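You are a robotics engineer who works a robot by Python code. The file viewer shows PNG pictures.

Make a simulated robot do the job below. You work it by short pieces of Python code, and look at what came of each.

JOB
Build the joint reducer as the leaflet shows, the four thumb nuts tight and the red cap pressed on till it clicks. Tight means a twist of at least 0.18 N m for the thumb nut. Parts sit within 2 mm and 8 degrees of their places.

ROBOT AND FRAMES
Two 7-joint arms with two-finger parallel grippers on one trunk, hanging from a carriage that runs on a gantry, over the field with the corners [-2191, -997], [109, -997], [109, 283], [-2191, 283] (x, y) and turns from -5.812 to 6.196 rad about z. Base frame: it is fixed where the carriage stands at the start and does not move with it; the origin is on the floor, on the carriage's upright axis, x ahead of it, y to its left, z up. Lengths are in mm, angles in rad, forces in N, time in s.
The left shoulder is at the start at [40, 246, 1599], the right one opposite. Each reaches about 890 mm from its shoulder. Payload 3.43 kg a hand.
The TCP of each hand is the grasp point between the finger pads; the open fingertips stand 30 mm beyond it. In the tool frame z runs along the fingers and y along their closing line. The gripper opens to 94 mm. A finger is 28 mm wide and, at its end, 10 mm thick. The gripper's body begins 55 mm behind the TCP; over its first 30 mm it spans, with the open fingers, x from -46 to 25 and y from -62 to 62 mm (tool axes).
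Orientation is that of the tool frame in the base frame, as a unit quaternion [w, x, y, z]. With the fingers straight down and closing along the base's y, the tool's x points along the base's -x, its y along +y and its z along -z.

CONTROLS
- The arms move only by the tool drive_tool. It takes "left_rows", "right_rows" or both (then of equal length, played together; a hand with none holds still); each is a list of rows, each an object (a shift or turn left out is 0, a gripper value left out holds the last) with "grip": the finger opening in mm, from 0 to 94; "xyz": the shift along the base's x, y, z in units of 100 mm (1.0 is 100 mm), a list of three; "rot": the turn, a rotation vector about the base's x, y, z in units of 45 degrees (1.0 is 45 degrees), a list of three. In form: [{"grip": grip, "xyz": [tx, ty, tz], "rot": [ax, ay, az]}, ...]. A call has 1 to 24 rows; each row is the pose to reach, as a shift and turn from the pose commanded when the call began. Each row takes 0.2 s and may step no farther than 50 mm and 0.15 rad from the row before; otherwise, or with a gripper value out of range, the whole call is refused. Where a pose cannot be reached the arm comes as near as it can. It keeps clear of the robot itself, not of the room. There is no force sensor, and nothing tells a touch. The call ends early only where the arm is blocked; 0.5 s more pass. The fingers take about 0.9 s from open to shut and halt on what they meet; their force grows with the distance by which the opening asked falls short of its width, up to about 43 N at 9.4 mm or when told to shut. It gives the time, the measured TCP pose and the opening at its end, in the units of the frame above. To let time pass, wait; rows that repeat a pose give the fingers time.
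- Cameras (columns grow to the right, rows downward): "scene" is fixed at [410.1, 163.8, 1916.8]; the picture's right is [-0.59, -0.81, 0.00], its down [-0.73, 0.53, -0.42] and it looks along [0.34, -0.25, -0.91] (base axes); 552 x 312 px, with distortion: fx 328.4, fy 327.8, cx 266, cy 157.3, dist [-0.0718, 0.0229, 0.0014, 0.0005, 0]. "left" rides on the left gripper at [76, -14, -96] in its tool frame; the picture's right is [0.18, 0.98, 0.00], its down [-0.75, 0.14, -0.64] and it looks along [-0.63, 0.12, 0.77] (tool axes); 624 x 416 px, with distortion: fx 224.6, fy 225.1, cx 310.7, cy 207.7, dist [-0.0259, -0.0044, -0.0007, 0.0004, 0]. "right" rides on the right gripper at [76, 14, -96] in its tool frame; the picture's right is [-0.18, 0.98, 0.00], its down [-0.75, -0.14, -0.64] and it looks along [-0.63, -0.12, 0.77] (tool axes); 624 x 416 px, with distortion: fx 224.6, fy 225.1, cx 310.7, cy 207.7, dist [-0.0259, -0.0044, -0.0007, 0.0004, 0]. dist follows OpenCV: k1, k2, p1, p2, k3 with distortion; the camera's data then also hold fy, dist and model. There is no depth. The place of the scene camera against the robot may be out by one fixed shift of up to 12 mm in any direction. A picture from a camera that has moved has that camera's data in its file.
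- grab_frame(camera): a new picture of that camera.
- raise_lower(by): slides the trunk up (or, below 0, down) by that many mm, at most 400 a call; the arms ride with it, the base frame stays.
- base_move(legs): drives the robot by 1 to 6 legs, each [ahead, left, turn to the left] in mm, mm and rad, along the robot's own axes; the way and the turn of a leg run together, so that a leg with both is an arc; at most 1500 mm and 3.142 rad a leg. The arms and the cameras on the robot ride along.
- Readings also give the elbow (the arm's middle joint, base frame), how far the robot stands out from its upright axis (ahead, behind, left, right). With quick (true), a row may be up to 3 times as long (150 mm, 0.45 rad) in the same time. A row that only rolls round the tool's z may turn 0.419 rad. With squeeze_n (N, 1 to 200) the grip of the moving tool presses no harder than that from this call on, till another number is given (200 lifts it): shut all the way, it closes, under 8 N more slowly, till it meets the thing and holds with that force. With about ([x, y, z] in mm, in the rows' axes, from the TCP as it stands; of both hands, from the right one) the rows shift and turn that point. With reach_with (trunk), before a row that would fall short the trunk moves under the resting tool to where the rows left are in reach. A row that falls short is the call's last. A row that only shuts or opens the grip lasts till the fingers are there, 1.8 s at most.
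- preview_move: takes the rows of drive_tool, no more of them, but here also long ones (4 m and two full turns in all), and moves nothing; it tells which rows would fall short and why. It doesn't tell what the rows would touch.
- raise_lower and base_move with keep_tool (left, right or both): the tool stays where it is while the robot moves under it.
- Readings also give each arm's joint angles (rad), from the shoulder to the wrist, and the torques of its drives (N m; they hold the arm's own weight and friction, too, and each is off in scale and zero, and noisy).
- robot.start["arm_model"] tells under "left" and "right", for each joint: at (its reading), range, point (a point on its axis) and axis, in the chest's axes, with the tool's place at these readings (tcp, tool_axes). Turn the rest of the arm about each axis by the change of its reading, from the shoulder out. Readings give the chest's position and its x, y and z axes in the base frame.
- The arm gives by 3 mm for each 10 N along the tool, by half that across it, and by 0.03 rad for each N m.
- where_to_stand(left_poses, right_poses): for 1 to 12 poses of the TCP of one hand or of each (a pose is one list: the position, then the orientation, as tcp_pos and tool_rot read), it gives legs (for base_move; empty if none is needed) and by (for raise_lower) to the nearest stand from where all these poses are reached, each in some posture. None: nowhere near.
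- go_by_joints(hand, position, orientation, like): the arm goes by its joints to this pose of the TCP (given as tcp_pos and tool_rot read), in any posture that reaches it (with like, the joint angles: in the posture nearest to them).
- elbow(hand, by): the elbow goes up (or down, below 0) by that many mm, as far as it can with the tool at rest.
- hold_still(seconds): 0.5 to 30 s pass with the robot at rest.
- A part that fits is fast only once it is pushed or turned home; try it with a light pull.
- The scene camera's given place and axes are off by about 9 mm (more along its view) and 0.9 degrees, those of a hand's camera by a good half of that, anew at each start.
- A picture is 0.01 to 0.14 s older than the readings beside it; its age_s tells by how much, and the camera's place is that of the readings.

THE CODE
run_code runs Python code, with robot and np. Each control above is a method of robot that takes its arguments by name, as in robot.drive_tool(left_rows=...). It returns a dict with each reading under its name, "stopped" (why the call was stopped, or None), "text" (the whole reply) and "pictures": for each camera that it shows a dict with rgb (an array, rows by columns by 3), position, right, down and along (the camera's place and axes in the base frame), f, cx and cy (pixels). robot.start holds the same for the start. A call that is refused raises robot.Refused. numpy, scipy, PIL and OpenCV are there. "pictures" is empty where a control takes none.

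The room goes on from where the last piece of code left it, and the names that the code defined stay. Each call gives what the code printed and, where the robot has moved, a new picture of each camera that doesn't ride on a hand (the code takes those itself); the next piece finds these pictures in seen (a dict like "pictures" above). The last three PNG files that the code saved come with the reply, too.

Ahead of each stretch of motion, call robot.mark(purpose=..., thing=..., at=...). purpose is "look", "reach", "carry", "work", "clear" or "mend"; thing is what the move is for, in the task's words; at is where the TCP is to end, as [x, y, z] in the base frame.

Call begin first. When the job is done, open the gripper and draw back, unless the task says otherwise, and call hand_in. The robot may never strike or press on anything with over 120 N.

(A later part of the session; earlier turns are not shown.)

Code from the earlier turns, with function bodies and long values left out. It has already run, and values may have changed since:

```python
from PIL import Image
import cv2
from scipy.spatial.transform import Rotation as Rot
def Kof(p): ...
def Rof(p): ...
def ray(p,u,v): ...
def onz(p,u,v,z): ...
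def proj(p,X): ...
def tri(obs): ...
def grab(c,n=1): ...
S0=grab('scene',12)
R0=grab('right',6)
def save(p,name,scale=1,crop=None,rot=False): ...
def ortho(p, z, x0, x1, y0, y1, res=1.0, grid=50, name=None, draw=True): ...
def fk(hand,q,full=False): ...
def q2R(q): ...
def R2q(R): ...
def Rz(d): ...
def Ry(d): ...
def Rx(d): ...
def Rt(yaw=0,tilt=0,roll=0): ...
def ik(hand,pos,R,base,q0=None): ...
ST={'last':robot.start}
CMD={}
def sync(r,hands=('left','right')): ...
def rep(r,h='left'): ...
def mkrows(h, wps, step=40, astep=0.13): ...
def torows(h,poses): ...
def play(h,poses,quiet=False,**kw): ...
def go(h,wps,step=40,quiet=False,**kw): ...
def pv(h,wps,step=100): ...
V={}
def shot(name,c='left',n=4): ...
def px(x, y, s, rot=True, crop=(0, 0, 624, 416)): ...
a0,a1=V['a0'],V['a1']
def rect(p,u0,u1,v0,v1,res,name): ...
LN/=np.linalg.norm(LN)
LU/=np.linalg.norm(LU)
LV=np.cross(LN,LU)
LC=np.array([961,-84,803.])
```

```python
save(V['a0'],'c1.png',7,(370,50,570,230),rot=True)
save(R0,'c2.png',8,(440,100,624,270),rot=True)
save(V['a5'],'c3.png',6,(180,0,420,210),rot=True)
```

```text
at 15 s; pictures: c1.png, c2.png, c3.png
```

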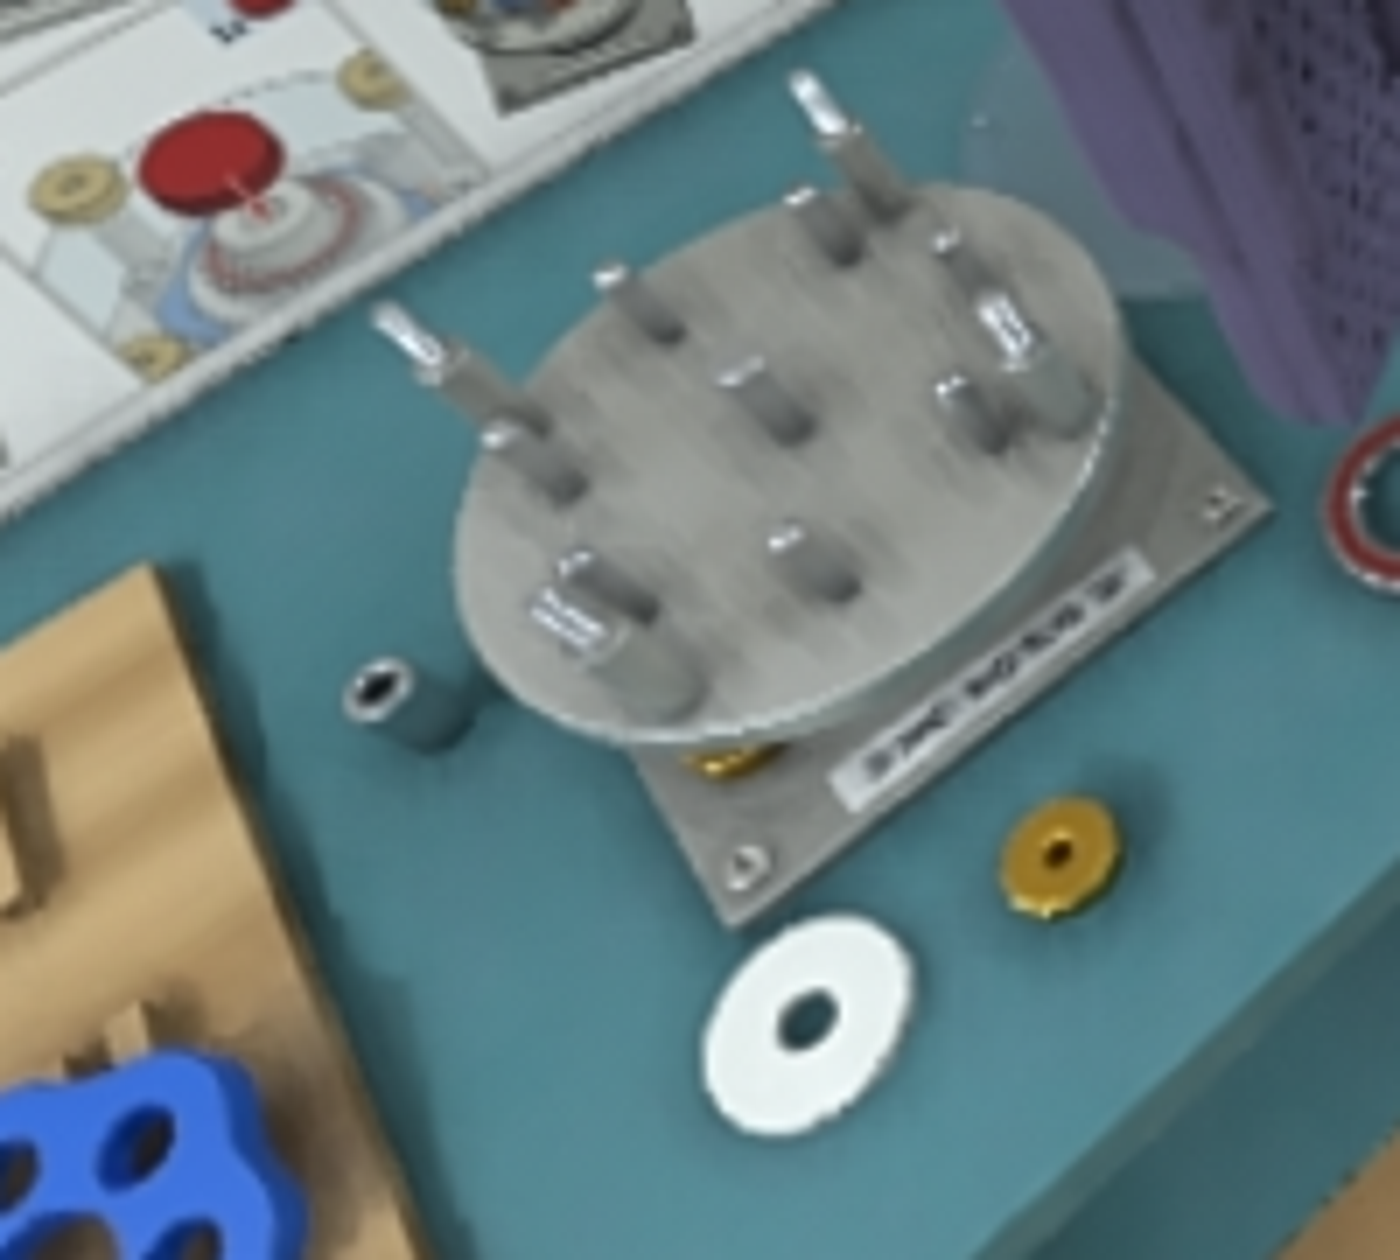

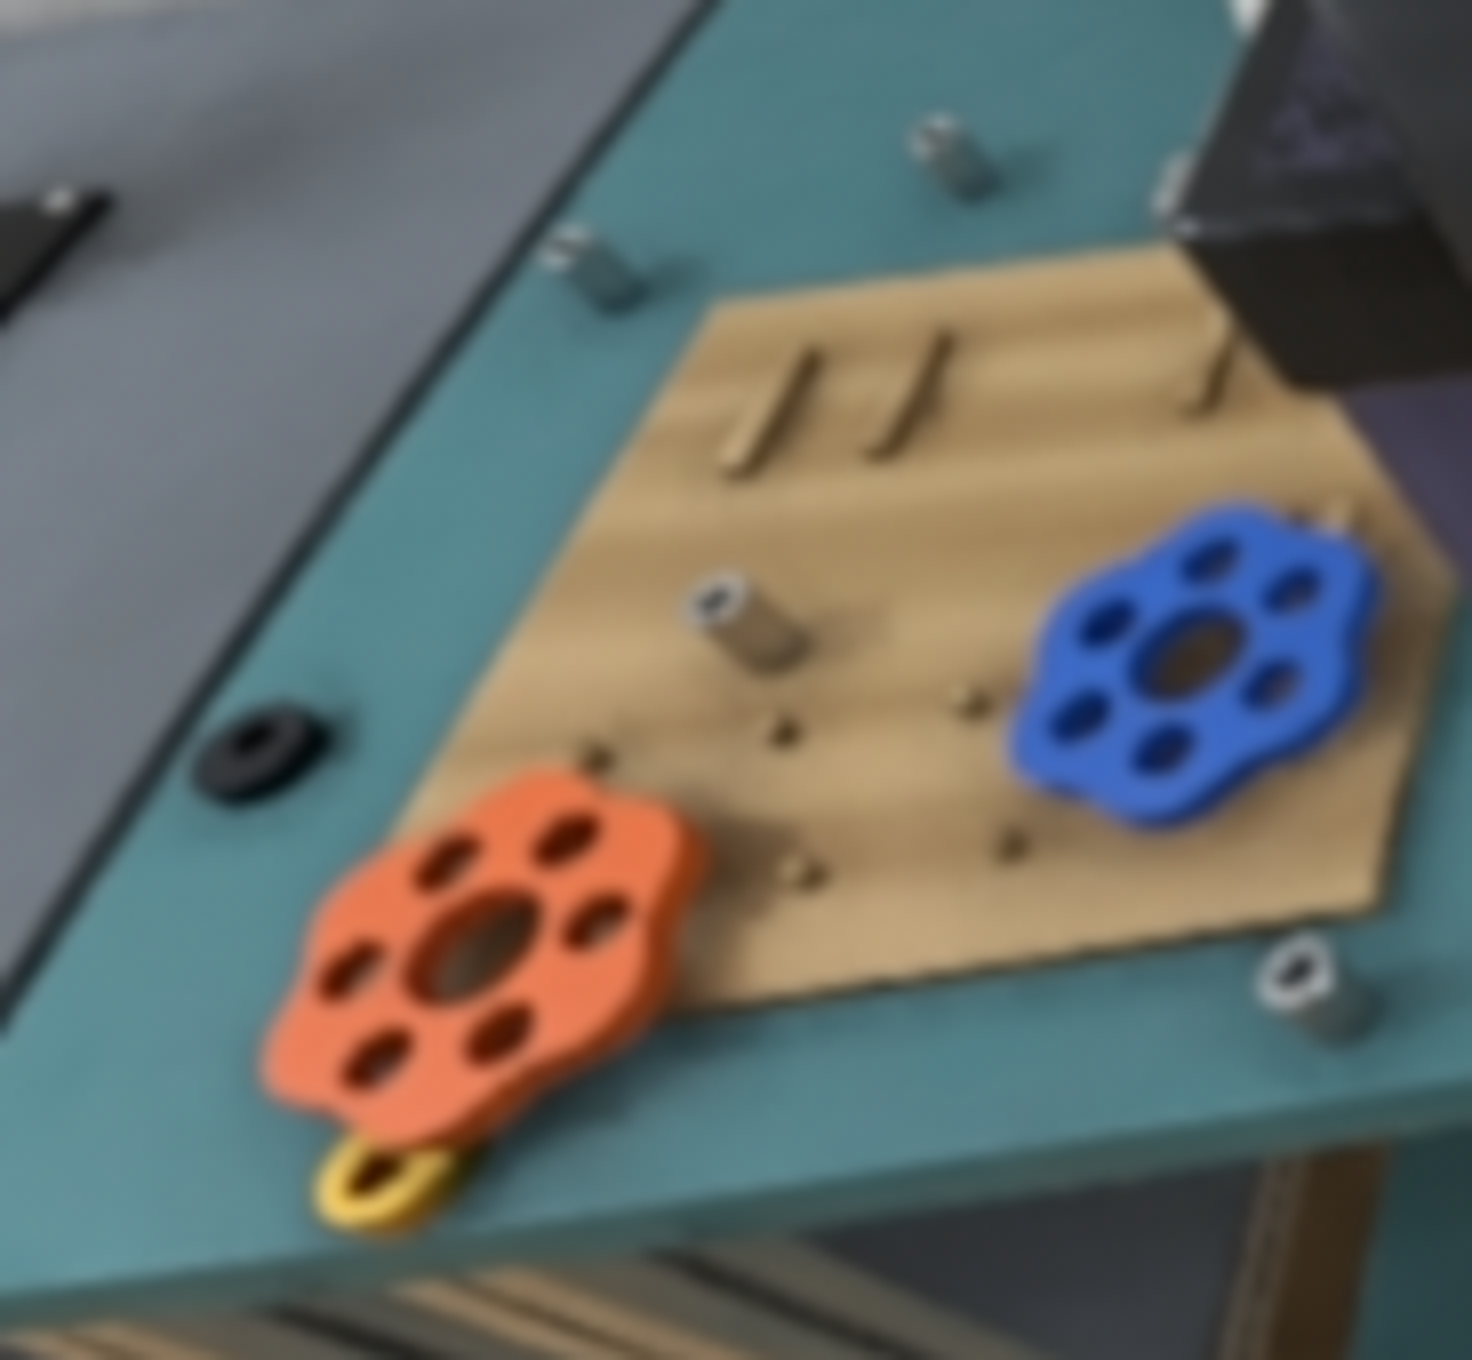

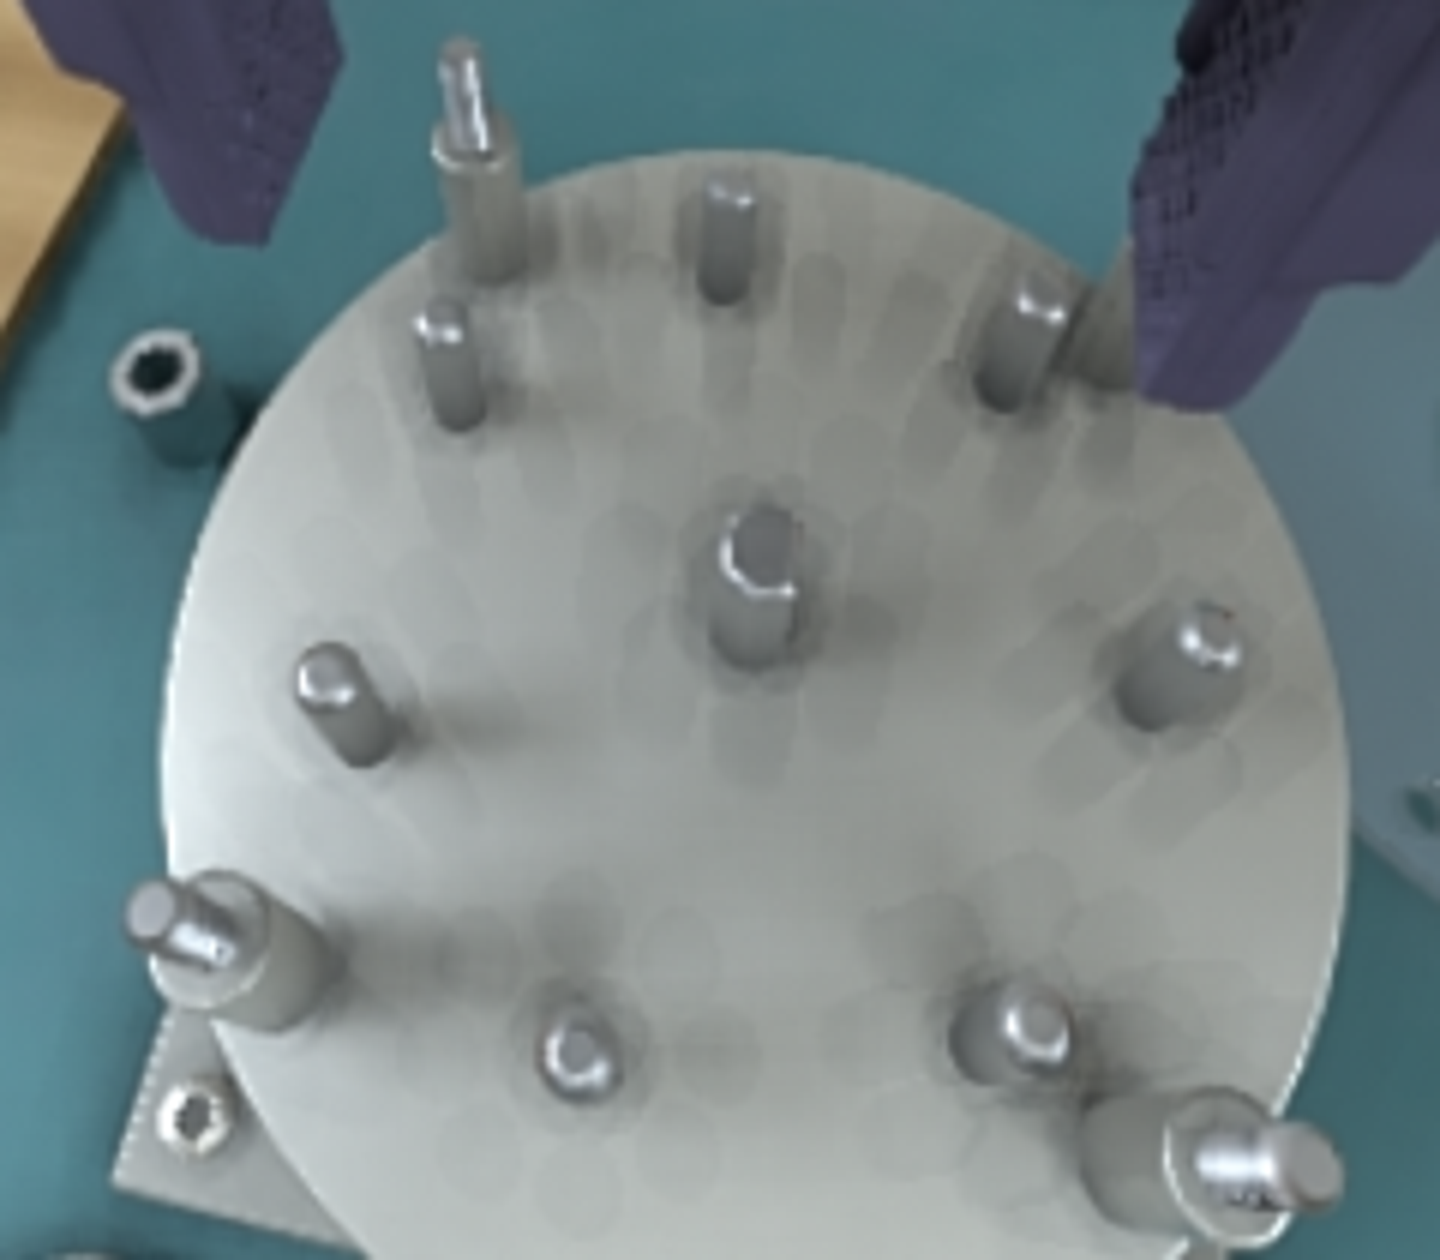

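```python
# nominal hand-eye from the reported data
for k in ['L0','a0','a1','a2','a3','a4','a5']:
    p=V[k]; print(k,np.round(p['R'].T@(p['position']-p['tcp']),1),np.round(Rof(p)@p['R'],4).ravel())
def show(p,name,crop=(0,0,624,416),s=2.4,curves=(),pts=(),rot=True,gain=1.0,gamma=1.0):
    a=np.asarray(p['rgb'],np.float32)[crop[1]:crop[3],crop[0]:crop[2]]
    a=255*np.clip(a*gain/255,0,1)**gamma
    h,w=a.shape[:2]
    a=cv2.resize(a,(int(w*s),int(h*s)),interpolation=cv2.INTER_CUBIC)
    if rot: a=a[::-1,::-1]
    a=np.ascontiguousarray(np.clip(a,0,255).astype(np.uint8))
    def tp(uv):
        uv=np.array(uv,float).reshape(-1,2)-np.array(crop[:2])
        if rot: uv=np.array([w-1,h-1])-uv
        return (uv+.5)*s-.5
    for c in curves:
        col=(255,255,0)
        if isinstance(c,tuple): c,col=c
        q=tp(proj(p,c)); 
        if np.abs(q).max()<2e4: cv2.polylines(a,[np.round(q*16).astype(np.int32)],False,col,1,cv2.LINE_AA,4)
    for X in pts:
        q=tp(proj(p,X) if len(X)==3 else X)[0]; cv2.drawMarker(a,(int(round(q[0])),int(round(q[1]))),(255,0,0),cv2.MARKER_CROSS,9,1)
    if name: Image.fromarray(a).save(name)
    return a
p=V['a5']
def tool(p,X): return p['tcp']+np.array(X,float)@p['R'].T
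cv=[tool(p,[[14,s*46.9,-30],[14,s*46.9,30],[-14,s*46.9,30],[-14,s*46.9,-30]]) for s in (1,-1)]+[tool(p,[[14,s*46.9,30],[14,s*56.9,30]]) for s in (1,-1)]
show(p,'c1.png',(120,120,480,280),4,cv,gain=1.6)
```

```text
L0 [ 76.1 -12.6 -96.5] [ 1.860e-01  9.825e-01  1.000e-04 -7.523e-01  1.425e-01 -6.432e-01
 -6.319e-01  1.196e-01  7.657e-01]
a0 [ 77.  -13.5 -96.1] [ 1.839e-01  9.829e-01 -3.000e-04 -7.541e-01  1.409e-01 -6.414e-01
 -6.304e-01  1.182e-01  7.672e-01]
a1 [ 76.4 -12.5 -97. ] [ 0.183   0.9831 -0.0017 -0.7526  0.139  -0.6437 -0.6326  0.1191  0.7653]
a2 [ 76.6 -12.9 -98.7] [ 1.849e-01  9.828e-01  3.000e-04 -7.529e-01  1.419e-01 -6.426e-01
 -6.316e-01  1.186e-01  7.662e-01]
a3 [ 75.1 -12.9 -98.4] [ 1.843e-01  9.829e-01  8.000e-04 -7.545e-01  1.420e-01 -6.407e-01
 -6.299e-01  1.175e-01  7.678e-01]
a4 [ 77.4 -14.8 -97.1] [ 1.829e-01  9.831e-01  3.000e-04 -7.544e-01  1.406e-01 -6.412e-01
 -6.304e-01  1.171e-01  7.674e-01]
a5 [ 76.4 -14.7 -95.6] [ 0.1824  0.9832  0.0013 -0.7532  0.1406 -0.6426 -0.632   0.1163  0.7662]
at 15 s; pictures: c1.png
```

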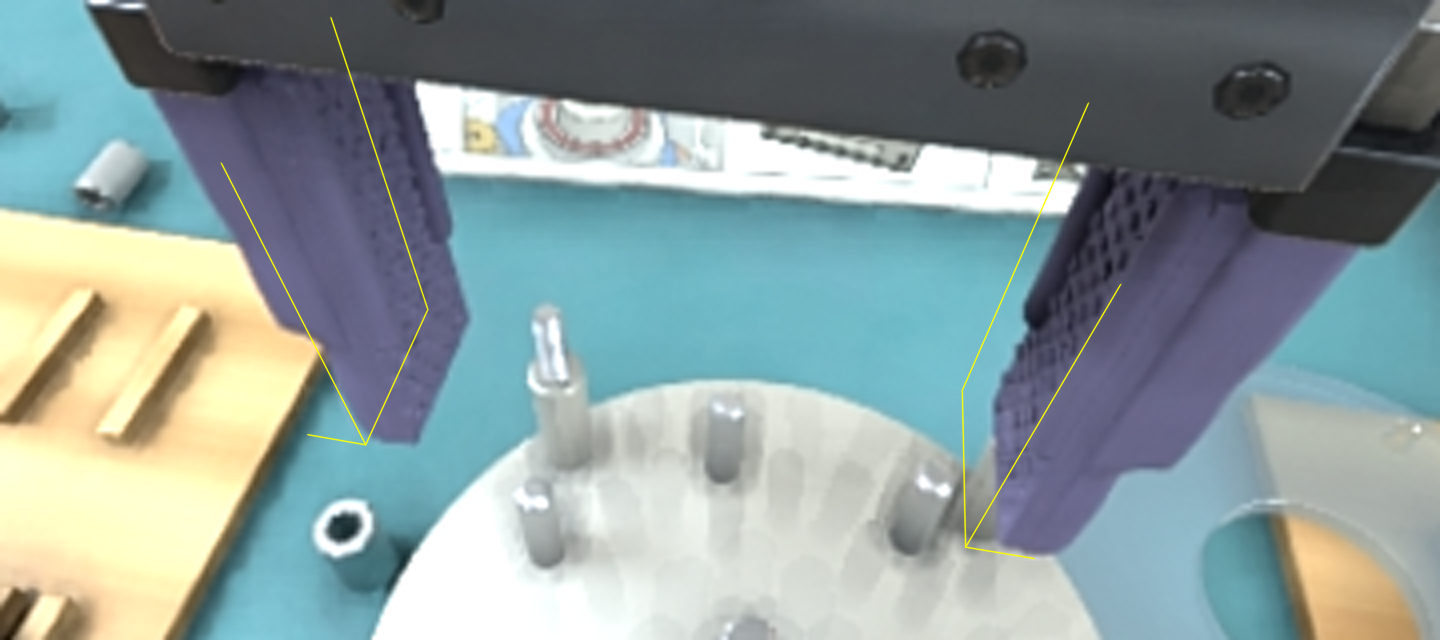

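```python
poly=[(285,0),(375,190),(378,230),(390,325),(415,382),(436,390),(500,524),(530,540),(562,597),(604,602),(637,515),(620,440),(602,383),(990,435),(953,510),(933,570),(937,665),(988,667),(1024,620),(1059,615),(1164,483),(1190,480),(1225,425),(1263,350),(1240,300),(1215,280),(1265,230),(1400,0)]
GM=np.full((416,624),255,np.uint8); cv2.fillPoly(GM,[np.round([px(x,y,2.4) for x,y in poly]).astype(np.int32)],0)
HE0=(np.array([76.4,-13.6,-96.6]),Rot.from_matrix([Rof(V[k])@V[k]['R'] for k in ['L0','a0','a1','a2','a3','a4','a5']]).mean().as_matrix())
HE0=(np.array([76.,-14,-96.]),HE0[1])
HE=[HE0[0].copy(),HE0[1].copy()]
def prep(p):
    if 'pos0' in p: return
    p['pos0']=np.array(p['position'],float); p['Rc0']=Rof(p)
    if p.get('cam')=='left':
        Rm=Rot.from_matrix([p['R'],p['Rc0'].T@HE0[1]]).mean().as_matrix()
        p['Rm']=Rm; p['tm']=0.5*(p['tcp']+p['pos0']-Rm@HE0[0])
    p['d']=np.zeros(6)
def setpose(p,d=None,he=None):
    prep(p); d=p['d'] if d is None else d; he=he or HE
    dR=Rot.from_rotvec(d[3:]).as_matrix()
    if p.get('cam')=='left':
        R=dR@p['Rm']; t=p['tm']+d[:3]; p['Rt']=R; p['tt']=t
        p['position']=t+R@he[0]; Rc=he[1]@R.T
    else:
        p['position']=p['pos0']+d[:3]; Rc=p['Rc0']@dR.T
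    p['right'],p['down'],p['along']=Rc
    return p
S0['cam']='scene'; V['S0']=S0
for k in V: setpose(V[k])
def planeimg(p,O,U,W,u0,u1,v0,v1,res,mask=None):
    us=np.arange(u0,u1,res); vs=np.arange(v0,v1,res); A,B=np.meshgrid(us,vs)
    uv=proj(p,O+A[...,None]*U+B[...,None]*W).astype(np.float32)
    g=np.asarray(p['rgb'],np.float32)
    im=cv2.remap(g,uv[...,0],uv[...,1],cv2.INTER_CUBIC)
    M=np.full(g.shape[:2],255,np.uint8)
    if mask is not None: M=mask.copy()
    M[:3]=0;M[-3:]=0;M[:,:3]=0;M[:,-3:]=0
    m=cv2.remap(M,uv[...,0],uv[...,1],cv2.INTER_NEAREST)
    return im,m
def matchplane(names,O,U,W,u0,u1,v0,v1,res=0.6,half=18,srch=25,nf=120,thr=0.85,blur=1.5):
    I={k:planeimg(V[k],O,U,W,u0,u1,v0,v1,res,GM if V[k]['cam']=='left' else None) for k in names}
    G={k:cv2.GaussianBlur(I[k][0],(0,0),blur) for k in names}
    tracks=[]; used=np.full(I[names[0]][1].shape,255,np.uint8)
    for ref in names:
        m=cv2.erode(I[ref][1],np.ones((2*half+3,2*half+3),np.uint8),borderValue=0)&used
        c=cv2.goodFeaturesToTrack(G[ref].mean(2),nf,0.05,half,mask=m,blockSize=half//2*2+1)
        if c is None: continue
        for x,y in c[:,0].astype(int):
            T=G[ref][y-half:y+half+1,x-half:x+half+1]
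            tr={ref:proj(V[ref],O+(u0+x*res)*U+(v0+y*res)*W)}
            for k in names:
                if k==ref: continue
                ya,xa=max(0,y-half-srch),max(0,x-half-srch)
                S=G[k][ya:y+half+srch+1,xa:x+half+srch+1]
                r=cv2.matchTemplate(S,T,cv2.TM_CCOEFF_NORMED); j,i=np.unravel_index(r.argmax(),r.shape)
                if r[j,i]<thr or j in(0,r.shape[0]-1) or i in (0,r.shape[1]-1): continue
                if I[k][1][ya+j:ya+j+2*half+1,xa+i:xa+i+2*half+1].min()==0: continue
                dx=.5*(r[j,i-1]-r[j,i+1])/(r[j,i-1]-2*r[j,i]+r[j,i+1]); dy=.5*(r[j-1,i]-r[j+1,i])/(r[j-1,i]-2*r[j,i]+r[j+1,i])
                tr[k]=proj(V[k],O+(u0+(xa+i+half+dx)*res)*U+(v0+(ya+j+half+dy)*res)*W)
            if len(tr)>=2: tracks.append(tr); cv2.circle(used,(int(x),int(y)),half,0,-1)
    return tracks
LT=matchplane(['a3','a2','a4','a1','a0','a5','S0'],LC,LU,LV,-205,205,8,295,srch=30)
print(len(LT),{k:sum(k in t for t in LT) for k in V})
from scipy.sparse import lil_matrix
FING=[((1,1),px(416,441,4,True,(120,120,480,280))),((-1,1),px(468,318,4,True,(120,120,480,280))),((1,-1),px(999,546,4,True,(120,120,480,280)))]
def fproj(he,X):
    return proj({**{k:V['a5'][k] for k in('f','fy','cx','cy','dist')},'position':he[0],'right':he[1][0],'down':he[1][1],'along':he[1][2]},X)
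def BA(tracks,planes={},fing=None,verbose=True,sig=0.35):
    # planes: {name:[track indices]}
    global HE
    names=sorted({k for t in tracks for k in t}); ni={k:i for i,k in enumerate(names)}
    X0=np.array([tri([(V[k],*uv) for k,uv in t.items()])[0] for t in tracks])
    pl0=[]
    for nm,(idx,O,n) in planes.items():
        for i in idx:
            k,uv=next(iter(tracks[i].items())); o,d=ray(V[k],*uv); X0[i]=o+d*((O-o)@n)/(d@n)
        pl0+=[0,0,0]
    he0=np.r_[HE[0]-HE0[0],Rot.from_matrix(HE[1]@HE0[1].T).as_rotvec()]
    x0=np.r_[he0,np.concatenate([V[k]['d'] for k in names]),pl0,X0.ravel()]
    nv=len(names); oP=6+6*nv; oX=oP+len(pl0)
    ob={k:(np.array([i for i,t in enumerate(tracks) if k in t]),np.array([t[k] for t in tracks if k in t])) for k in names}
    def unpack(x): return [HE0[0]+x[:3],Rot.from_rotvec(x[3:6]).as_matrix()@HE0[1]]
    def rob(r): return r/np.sqrt(np.sqrt(1+(r/2)**2))/np.sqrt(np.sqrt(1+(r/6)**2))
    def f(x):
        he=unpack(x); X=x[oX:].reshape(-1,3); out=[x[:3]/4,x[3:6]/0.007]
        for k in names:
            d=x[6+6*ni[k]:12+6*ni[k]]; p=setpose(V[k],d,he)
            sg={'left':(0.6,0.001),'right':(5,0.008),'scene':(12,0.015)}[p['cam']]
            out+=[d[:3]/sg[0],d[3:]/sg[1],rob((proj(p,X[ob[k][0]])-ob[k][1]).ravel()/sig)]
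        for j,(nm,(idx,O,n)) in enumerate(planes.items()):
            a=x[oP+3*j:oP+3*j+3]; u=np.cross(n,[1,0.1,0.2]);u/=np.linalg.norm(u);w=np.cross(n,u); nn=n+a[0]*u+a[1]*w
            out+=[((X[idx]-O)@nn-a[2])/0.15, a[:2]/(1e-4 if n[2]>0.9999 else 1)]
        if fing: out.append(fing(he))
        return np.concatenate(out)
    r0=f(x0); Sp=lil_matrix((len(r0),len(x0)),dtype=int); Sp[:6,:6]=1; row=6
    for k in names:
        c=6+6*ni[k]; Sp[row:row+6,c:c+6]=1; row+=6
        for i in ob[k][0]: Sp[row:row+2,:6]=1; Sp[row:row+2,c:c+6]=1; Sp[row:row+2,oX+3*i:oX+3*i+3]=1; row+=2
    for j,(nm,(idx,O,n)) in enumerate(planes.items()):
        for i in idx: Sp[row,oP+3*j:oP+3*j+3]=1; Sp[row,oX+3*i:oX+3*i+3]=1; row+=1
        Sp[row:row+2,oP+3*j:oP+3*j+3]=1; row+=2
    Sp[row:,:6]=1
    from scipy.optimize._numdiff import approx_derivative,group_columns
    Sp=Sp.tocsr(); gr=group_columns(Sp); x=x0.copy(); lam=1e-4
    for it in range(25):
        r=f(x); J=approx_derivative(f,x,method='2-point',sparsity=(Sp,gr),abs_step=1e-5); Hs=(J.T@J).toarray(); g=J.T@r
        while True:
            dx=-np.linalg.solve(Hs+lam*np.diag(np.diag(Hs)+1e-6),g); r2=f(x+dx)
            if r2@r2<r@r or lam>1e3: break
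            lam*=10
        x=x+dx; lam=max(lam/10,1e-9)
        if r@r-r2@r2<1e-2: break
    HE[:]=unpack(x); X=x[oX:].reshape(-1,3); C=np.linalg.inv(Hs+1e-9*np.eye(len(x)))
    for k in names: V[k]['d']=x[6+6*ni[k]:12+6*ni[k]].copy()
    for k in V: setpose(V[k])
    if verbose:
        print('it',it,'HE t',np.round(HE[0],2),'+-',np.round(np.sqrt(np.diag(C)[:3]),2),'rot deg',np.round(np.degrees(x[3:6]),2),'+-',np.round(np.degrees(np.sqrt(np.diag(C)[3:6])),2))
        for k in names:
            e=np.linalg.norm(proj(V[k],X[ob[k][0]])-ob[k][1],axis=1); print(' ',k,len(e),'med px',round(np.median(e),2),'d',np.round(V[k]['d'][:3],1),np.round(np.degrees(V[k]['d'][3:]),2))
    return X,x[oP:oX]
X,pl=BA(LT,{'leaf':(list(range(len(LT))),LC,LN)}); print(pl)
for (sx,sy),uv in FING: print(fproj(HE,[14*sx,46.9*sy,30])-uv)
```

```text
280 {'L0': 0, 'R0': 0, 'a0': 209, 'a1': 162, 'a2': 103, 'a3': 152, 'a4': 142, 'a5': 0, 'S0': 145}
it 24 HE t [  78.98   -8.21 -102.95] +- [1.01 1.77 1.21] rot deg [ 0.25 -0.3   0.21] +- [0.11 0.1  0.11]
  S0 145 med px 0.13 d [  9.3 -11.8 -11.1] [-0.05 -0.01 -0.55]
  a0 209 med px 0.1 d [0.1 0.  0. ] [ 0.03  0.01 -0.02]
  a1 162 med px 0.06 d [0.3 0.2 1.2] [ 0.01 -0.04  0.03]
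  a2 103 med px 0.07 d [ 0.  -0.5  0.2] [-0.03 -0.04  0.02]
  a3 152 med px 0.07 d [-0.3  0.  -1.2] [0.04 0.02 0.01]
  a4 142 med px 0.06 d [-0.2  0.3 -0.2] [-0.05  0.04 -0.02]
[ 6.09788266e-03 -4.36746019e-02  2.26310765e+01]
[-2.39889722 -5.20483002]
[-3.05935309 -3.1293935 ]
[-0.70402886 -4.41938732]
at 15 s; pictures: none, as the robot has not moved
```

```python
def tool(p,X): return p['tt']+np.array(X,float)@p['Rt'].T
ims=[]
for k in ['a2','a4']:
    p=V[k]
    cv=[tool(p,[[14,s*46.9,-30],[14,s*46.9,30],[-14,s*46.9,30],[-14,s*46.9,-30]]) for s in (1,-1)]+[tool(p,[[14,s*46.9,30],[14,s*56.9,30]]) for s in (1,-1)]
    ims.append(np.hstack([show(p,None,(350,160,430,240),9,cv,gamma=0.7),show(p,None,(170,130,250,210),9,cv,gamma=0.7)]))
save(np.vstack(ims),'c1.png')
```

```text
at 15 s; pictures: c1.png
```

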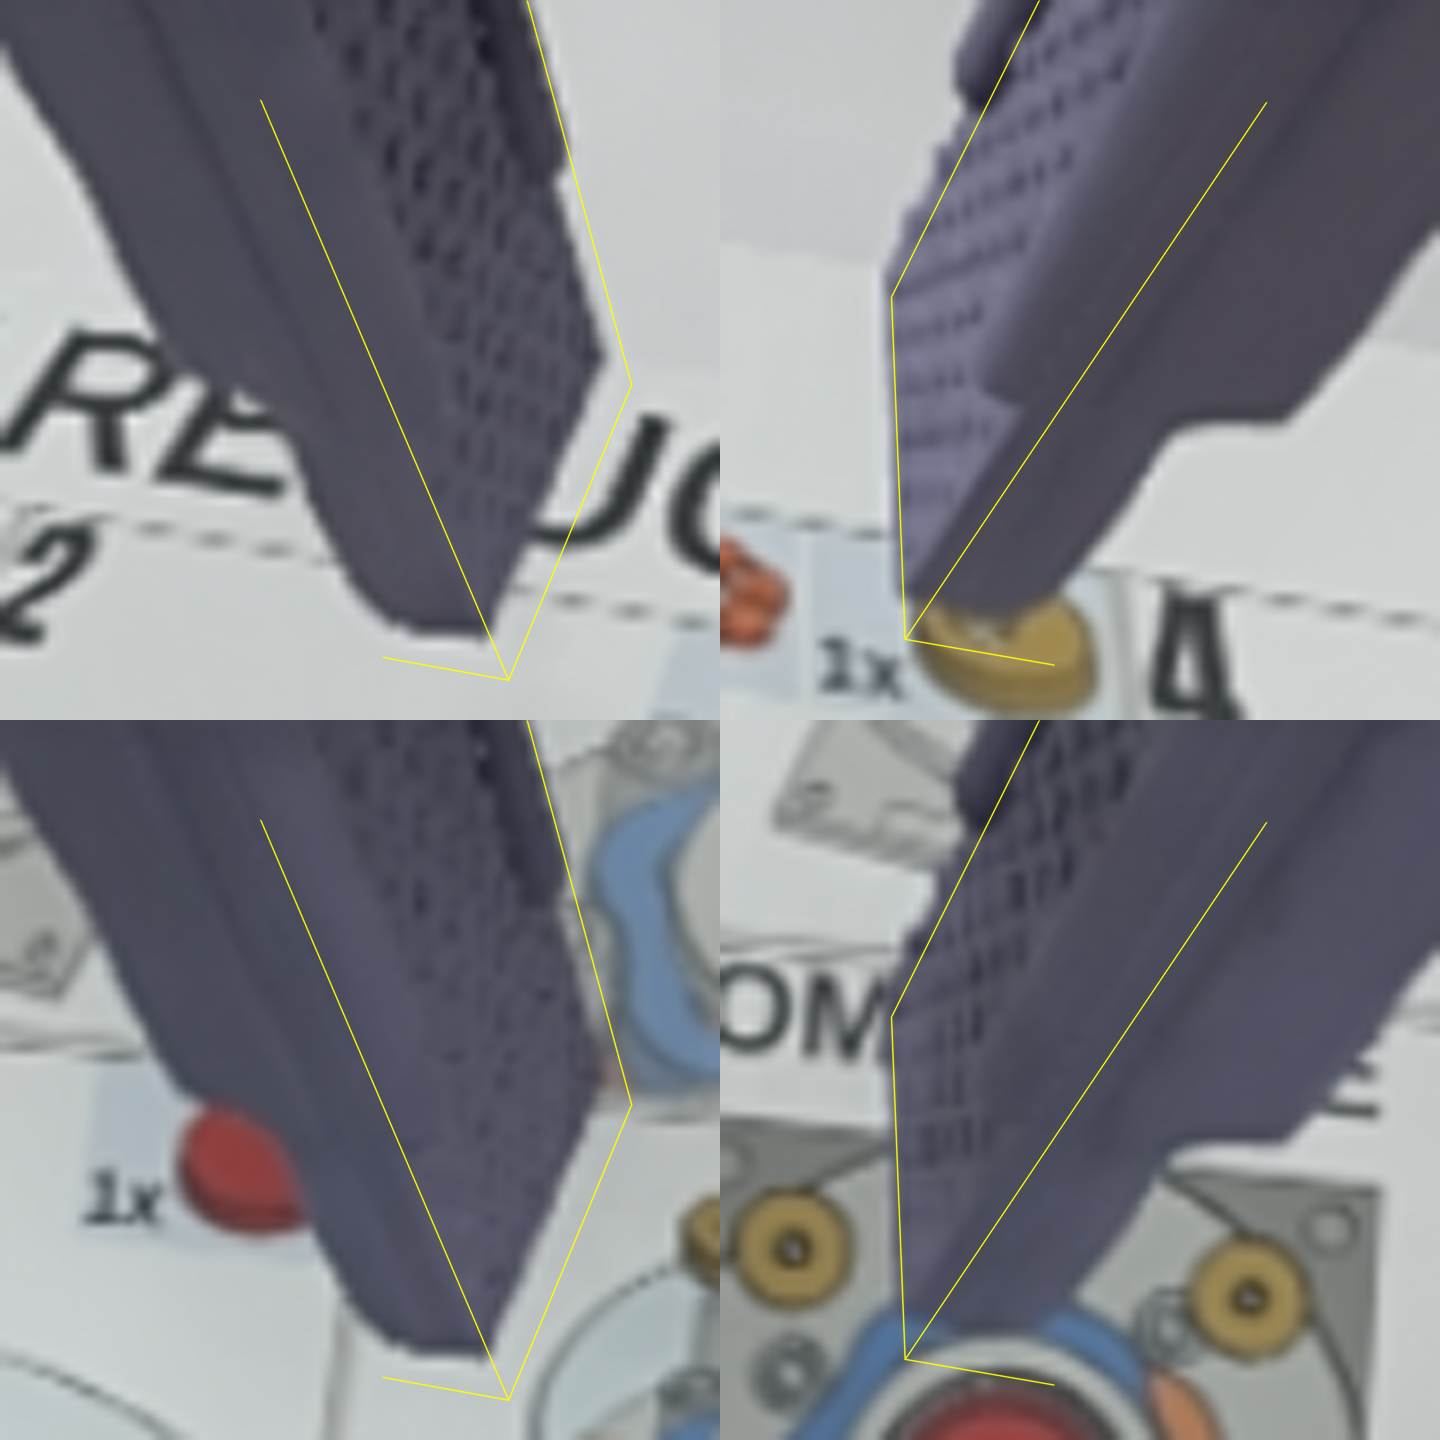

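```python
cA=(350,160,430,240); cB=(170,130,250,210)
FING=[((1,1),px(487,640,9,True,cA)),((-1,1),px(604,357,9,True,cA)),((1,-1),px(183,600,9,True,cB)),((-1,-1),px(166,272,9,True,cB))]
def fing(he,ret=False):
    uv=np.array([u for _,u in FING]); S=np.array([s for s,_ in FING],float)
    def P(w,z,g): return fproj(he,np.c_[S[:,0]*w,S[:,1]*g,np.full(4,z)])
    a0_=np.array([13.,30,47]); sg=np.array([1.5,0.4,0.25])
    r=np.r_[(P(*a0_)-uv).ravel()/0.5,0,0,0]
    J=np.array([np.r_[(P(*(a0_+np.eye(3)[i]*.1))-P(*a0_)).ravel()/0.5/.1,np.eye(3)[i]/sg] for i in range(3)]).T
    da=np.linalg.lstsq(J,-r,rcond=None)[0]
    if ret: return a0_+da,(r+J@da)
    return r+J@da
c5=(180,0,420,210); c0=(370,50,570,230)
m5={'p0':(1212,632),'p1':(1043,295),'p2':(731,190),'p3':(441,318),'p4':(326,675),'p5':(578,1050),'p6':(1042,1018),'sh':(764,548),'s1':(458,52),'s2':(151,916),'s3':(1305,1163),'scr2':(192,1117)}
m0={'p0':(942,238),'p1':(800,195),'p2':(608,275),'p3':(497,437),'p4':(575,560),'p5':(785,537),'p6':(950,385),'sh':(738,372),'s0':(800,82),'s1':(387,317),'s2':(545,605),'s3':(990,303),'scr2':(745,865),'scr3':(1220,503)}
MT={}
def addm(view,m,s,crop):
    for k,(x,y) in m.items(): MT.setdefault(k,{})[view]=np.array(px(x,y,s,True,crop))
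addm('a5',m5,6,c5); addm('a0',m0,7,c0)
addm('a5',{'slA':(156,368)},6,c5); addm('a0',{'slA':(378,688)},7,c0)
LT=LT[::2]
def runBA(verbose=True):
    ks=[k for k in MT if len(MT[k])>=2]
    X,pl=BA(LT+[MT[k] for k in ks],{'leaf':(list(range(len(LT))),LC,LN)},fing,verbose)
    PT.update({k:X[len(LT)+i] for i,k in enumerate(ks)})
    if verbose:
        print('fing',np.round(fing(HE,True)[0],2),np.round(fing(HE,True)[1],1))
        for k in ks: print(k,np.round(PT[k],1),{v:np.round(proj(V[v],PT[k])-uv,1).tolist() for v,uv in MT[k].items()})
PT={}
runBA()
```

```text
it 23 HE t [  79.74   -9.48 -100.4 ] +- [0.38 0.28 0.63] rot deg [ 0.24 -0.28  0.1 ] +- [0.09 0.08 0.08]
  S0 74 med px 0.12 d [ 10.3 -13.4  -8.3] [ 0.07  0.06 -0.55]
  a0 116 med px 0.1 d [ 0.6 -0.2  0.6] [ 0.04 -0.02 -0.04]
  a1 88 med px 0.07 d [-0.1  0.2  1.5] [ 0.   -0.04  0.03]
  a2 47 med px 0.07 d [-0.1 -0.7  0.1] [-0.03 -0.02  0.01]
  a3 83 med px 0.08 d [-0.7  0.1 -1.6] [ 0.04  0.02 -0.  ]
  a4 72 med px 0.07 d [0.7 0.3 0.1] [-0.05  0.02 -0.01]
  a5 13 med px 0.09 d [-0.4  0.4 -0.6] [-0.   -0.01  0.02]
fing [13.39 29.75 47.19] [ 0.  -0.4 -0.8 -0.6  0.4  0.3 -0.3  0.1  0.3 -0.6  0.7]
p0 [ 750.3 -178.5  901.2] {'a5': [0.0, -0.0], 'a0': [-0.0, 0.0]}
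p1 [ 791.1 -159.5  900.4] {'a5': [-0.0, 0.0], 'a0': [0.0, -0.1]}
p2 [ 797.8 -115.5  903.9] {'a5': [0.1, -0.0], 'a0': [-0.1, 0.1]}
p3 [773.4 -79.9 899.6] {'a5': [0.2, 0.1], 'a0': [-0.8, 0.2]}
p4 [727.6 -80.2 900.7] {'a5': [-0.1, -0.0], 'a0': [0.3, -0.1]}
p5 [ 699.6 -115.4  900.2] {'a5': [0.0, 0.0], 'a0': [-0.0, 0.0]}
p6 [ 710.3 -159.9  899.7] {'a5': [0.1, -0.0], 'a0': [-0.2, 0.4]}
sh [ 751.3 -126.6  899.1] {'a5': [0.2, -0.0], 'a0': [-0.3, 0.5]}
s1 [799.9 -77.6 923.5] {'a5': [0.0, 0.0], 'a0': [-0.1, 0.0]}
s2 [701.  -77.6 922.9] {'a5': [-0.2, -0.1], 'a0': [0.5, -0.1]}
s3 [ 701.7 -175.7  923.9] {'a5': [-0.0, 0.0], 'a0': [0.0, -0.0]}
scr2 [684.8 -62.  830.6] {'a5': [-0.2, -0.1], 'a0': [0.4, -0.2]}
slA [781.1 -19.2 845.3] {'a5': [-0.0, -0.0], 'a0': [0.1, -0.0]}
at 15 s; pictures: none, as the robot has not moved
```

```python
_shot=shot
def shot(name,c='left',n=4):
    p=_shot(name,c,n); setpose(p); return p
robot.mark(purpose='reach',thing='sleeve',at=[781,-19,900])
go('left',[((778,-55,972),Rt(-50),50),((781,-19,950),Rt(-82),38),((781,-19,900),Rt(-90),34)])
shot('b0',n=8); show(V['b0'],'c1.png',gamma=0.8)
```

```text
clock: 16.9
left_tcp_pos: [777.5, -89.4, 968.4]
left_tool_rot: [0.0, 0.187, 0.982, -0.002]
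left_finger_gap: 50.0
left_joint angles: [0.426, 0.08, 0.724, 1.503, -0.63, -1.946, 0.522]
left_joint torques: [16.59, 6.79, -3.06, 9.26, 0.0, 0.01, -0.03]
left_elbow: [463.1, 38.3, 1074.1]
left hand out of reach, approached as far as the arm can: row 4 (row 4: the arm would meet the robot's body; short by 9.0 mm and 0.122 rad)
right_tcp_pos: [163.0, -461.5, 885.9]
right_tool_rot: [0.0, 0.48, 0.877, 0.001]
right_finger_gap: 94.1
right_joint angles: [0.093, 0.005, -0.066, 1.67, 0.056, -1.761, 0.01]
right_joint torques: [12.83, 0.38, -0.6, 9.08, -0.01, -0.05, 0.07]
right_elbow: [-47.8, -168.7, 1035.4]
left joints allow a turn about the tool's z of: [0.0, -3.491]
trunk travel left (down, up): [-524.0, 257.0]
robot x, y, heading: [109.0, 49.8, -1.003]
stands out: [527.0, 94.0, 544.0, 304.0]
chest position: [105.8, 49.4, 1371.7]
chest axes: [[0.5383, -0.8428, 0.0001], [0.8428, 0.5383, 0.0], [0.0, 0.0001, 1.0]]
t 16.9 tcp [777.5, -89.4, 968.4] err [ -3.5 -70.4  68.4] roterr [-0.17  0.17 68.44] gap 50.0 q [ 0.43  0.08  0.72  1.5  -0.63 -1.95  0.52] chest [105.8, 49.4, 1371.7] stopped None
at 17 s; pictures: scene, c1.png
```

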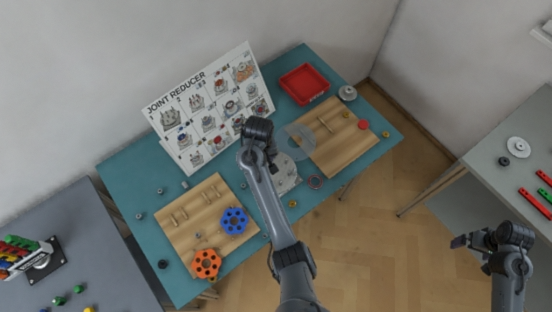

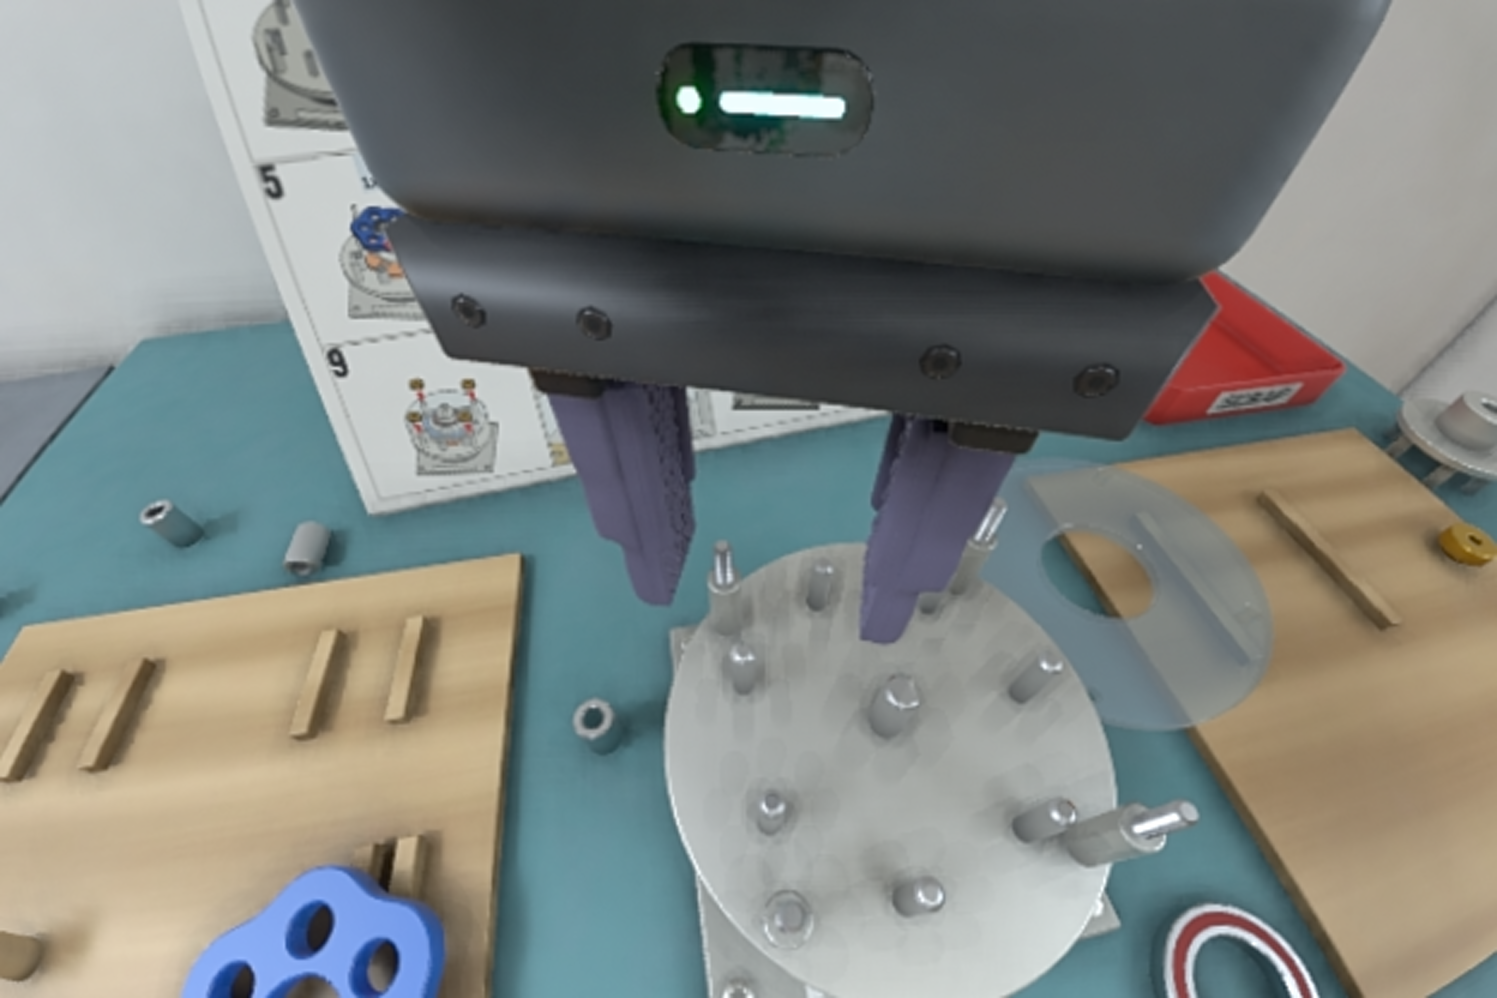

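```python
sync(ST['last'],['left'])
def check(h,poses):
    ps=poses
    if len(ps)>24:
        idx=np.unique(np.round(np.linspace(0,len(ps)-1,24)).astype(int)); ps=[ps[i] for i in idx]
    r=robot.preview_move(**{h+'_rows':torows(h,ps)})
    ok='every row is in reach' in r['text']
    if not ok: print('PREVIEW:',r['text'][:1200])
    return ok
def play(h,poses,quiet=False,force=False,**kw):
    if not force and not check(h,poses): raise RuntimeError('not in reach')
    while poses:
        ch,poses=poses[:24],poses[24:]
        r=robot.drive_tool(**{h+'_rows':torows(h,ch)},**kw)
        CMD[h]=[ch[-1][0],ch[-1][1]]; ST['last']=r
        if r['stopped'] or 'short by' in r['text'] or 'blocked' in r['text']:
            print(r['text']); rep(r,h); sync(r,[h]); raise RuntimeError('stopped')
    if not quiet: rep(r,h)
    return r
def pv(h,wps,step=40): 
    ok=check(h,mkrows(h,wps,step)); print('ok' if ok else 'NO'); return ok
pv('left',[((779,-45,960),None,42),((781,-15,925),Rt(-28),38),((781,-17,910),Rt(-60),36),((781,-19,900),Rt(-90),34)])
```

```text
PREVIEW: left hand would fall short: row 1, 2, 3, 4, 5, 6, 7, 8, 9, 10, 11, 12, 13, 14 (row 1: the arm would meet the robot's body; short by 22.0 mm and 0.0 rad; another posture of the arm reaches the last pose; with reach_with the robot looks for a place from which the rows are in reach)
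NO
at 17 s; pictures: scene
```

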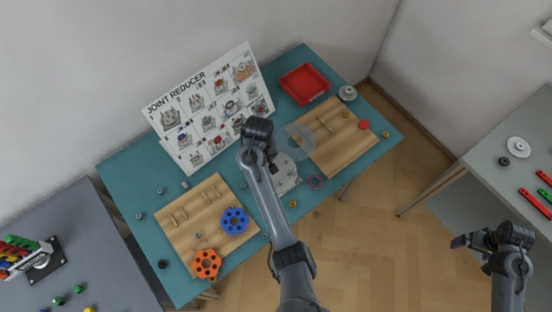

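```python
robot.mark(purpose='reach',thing='sleeve',at=[781,-19,900])
r=robot.raise_lower(by=70,keep_tool='left'); sync(r); rep(r)
w=[((779,-50,966),Rt(-45),42),((781,-20,945),Rt(-75),38),((781,-19,900),Rt(-90),34)]
if pv('left',w):
    go('left',w); shot('b1',n=8); show(V['b1'],'c1.png',gamma=0.8)
```

```text
t 18.7 tcp [775.7, -88.7, 967.2] err [0. 0. 0.] roterr [0. 0. 0.] gap 50.0 q [ 0.35  0.14  0.66  1.35 -0.65 -1.74  0.61] chest [105.1, 49.6, 1440.2] stopped None
ok
t 21.7 tcp [782.1, -18.3, 899.3] err [ 1.1  0.7 -0.7] roterr [0.16 0.16 0.16] gap 34.1 q [ 0.25  0.32  0.67  1.13 -1.09 -1.48 -0.21] chest [105.1, 49.7, 1440.2] stopped None
at 22 s; pictures: scene, c1.png
```

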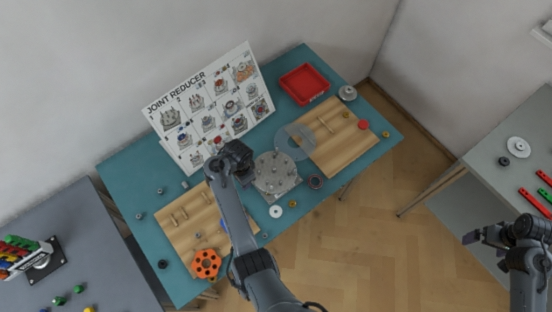

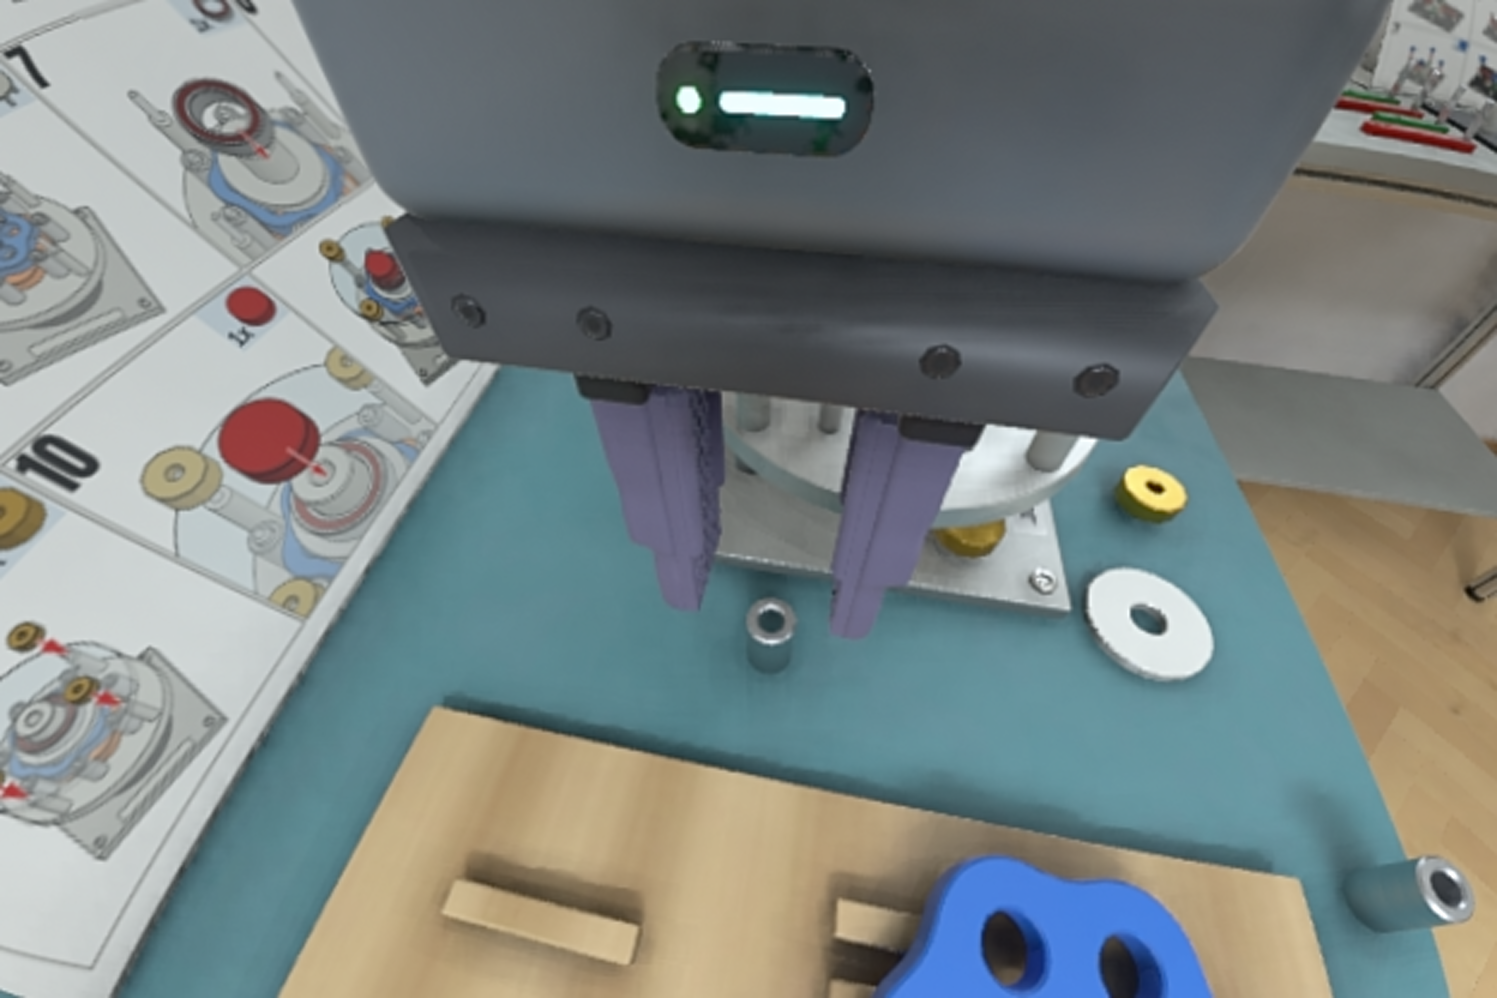

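```python
cb0=(110,10,390,220); show(V['b0'],'c1.png',cb0,5.4,pts=[PT[k] for k in PT])
cb1=(100,110,360,260); show(V['b1'],'c2.png',cb1,5.8,pts=[PT[k] for k in ('slA','scr2')],gamma=0.8)
```

```text
at 22 s; pictures: c1.png, c2.png
```

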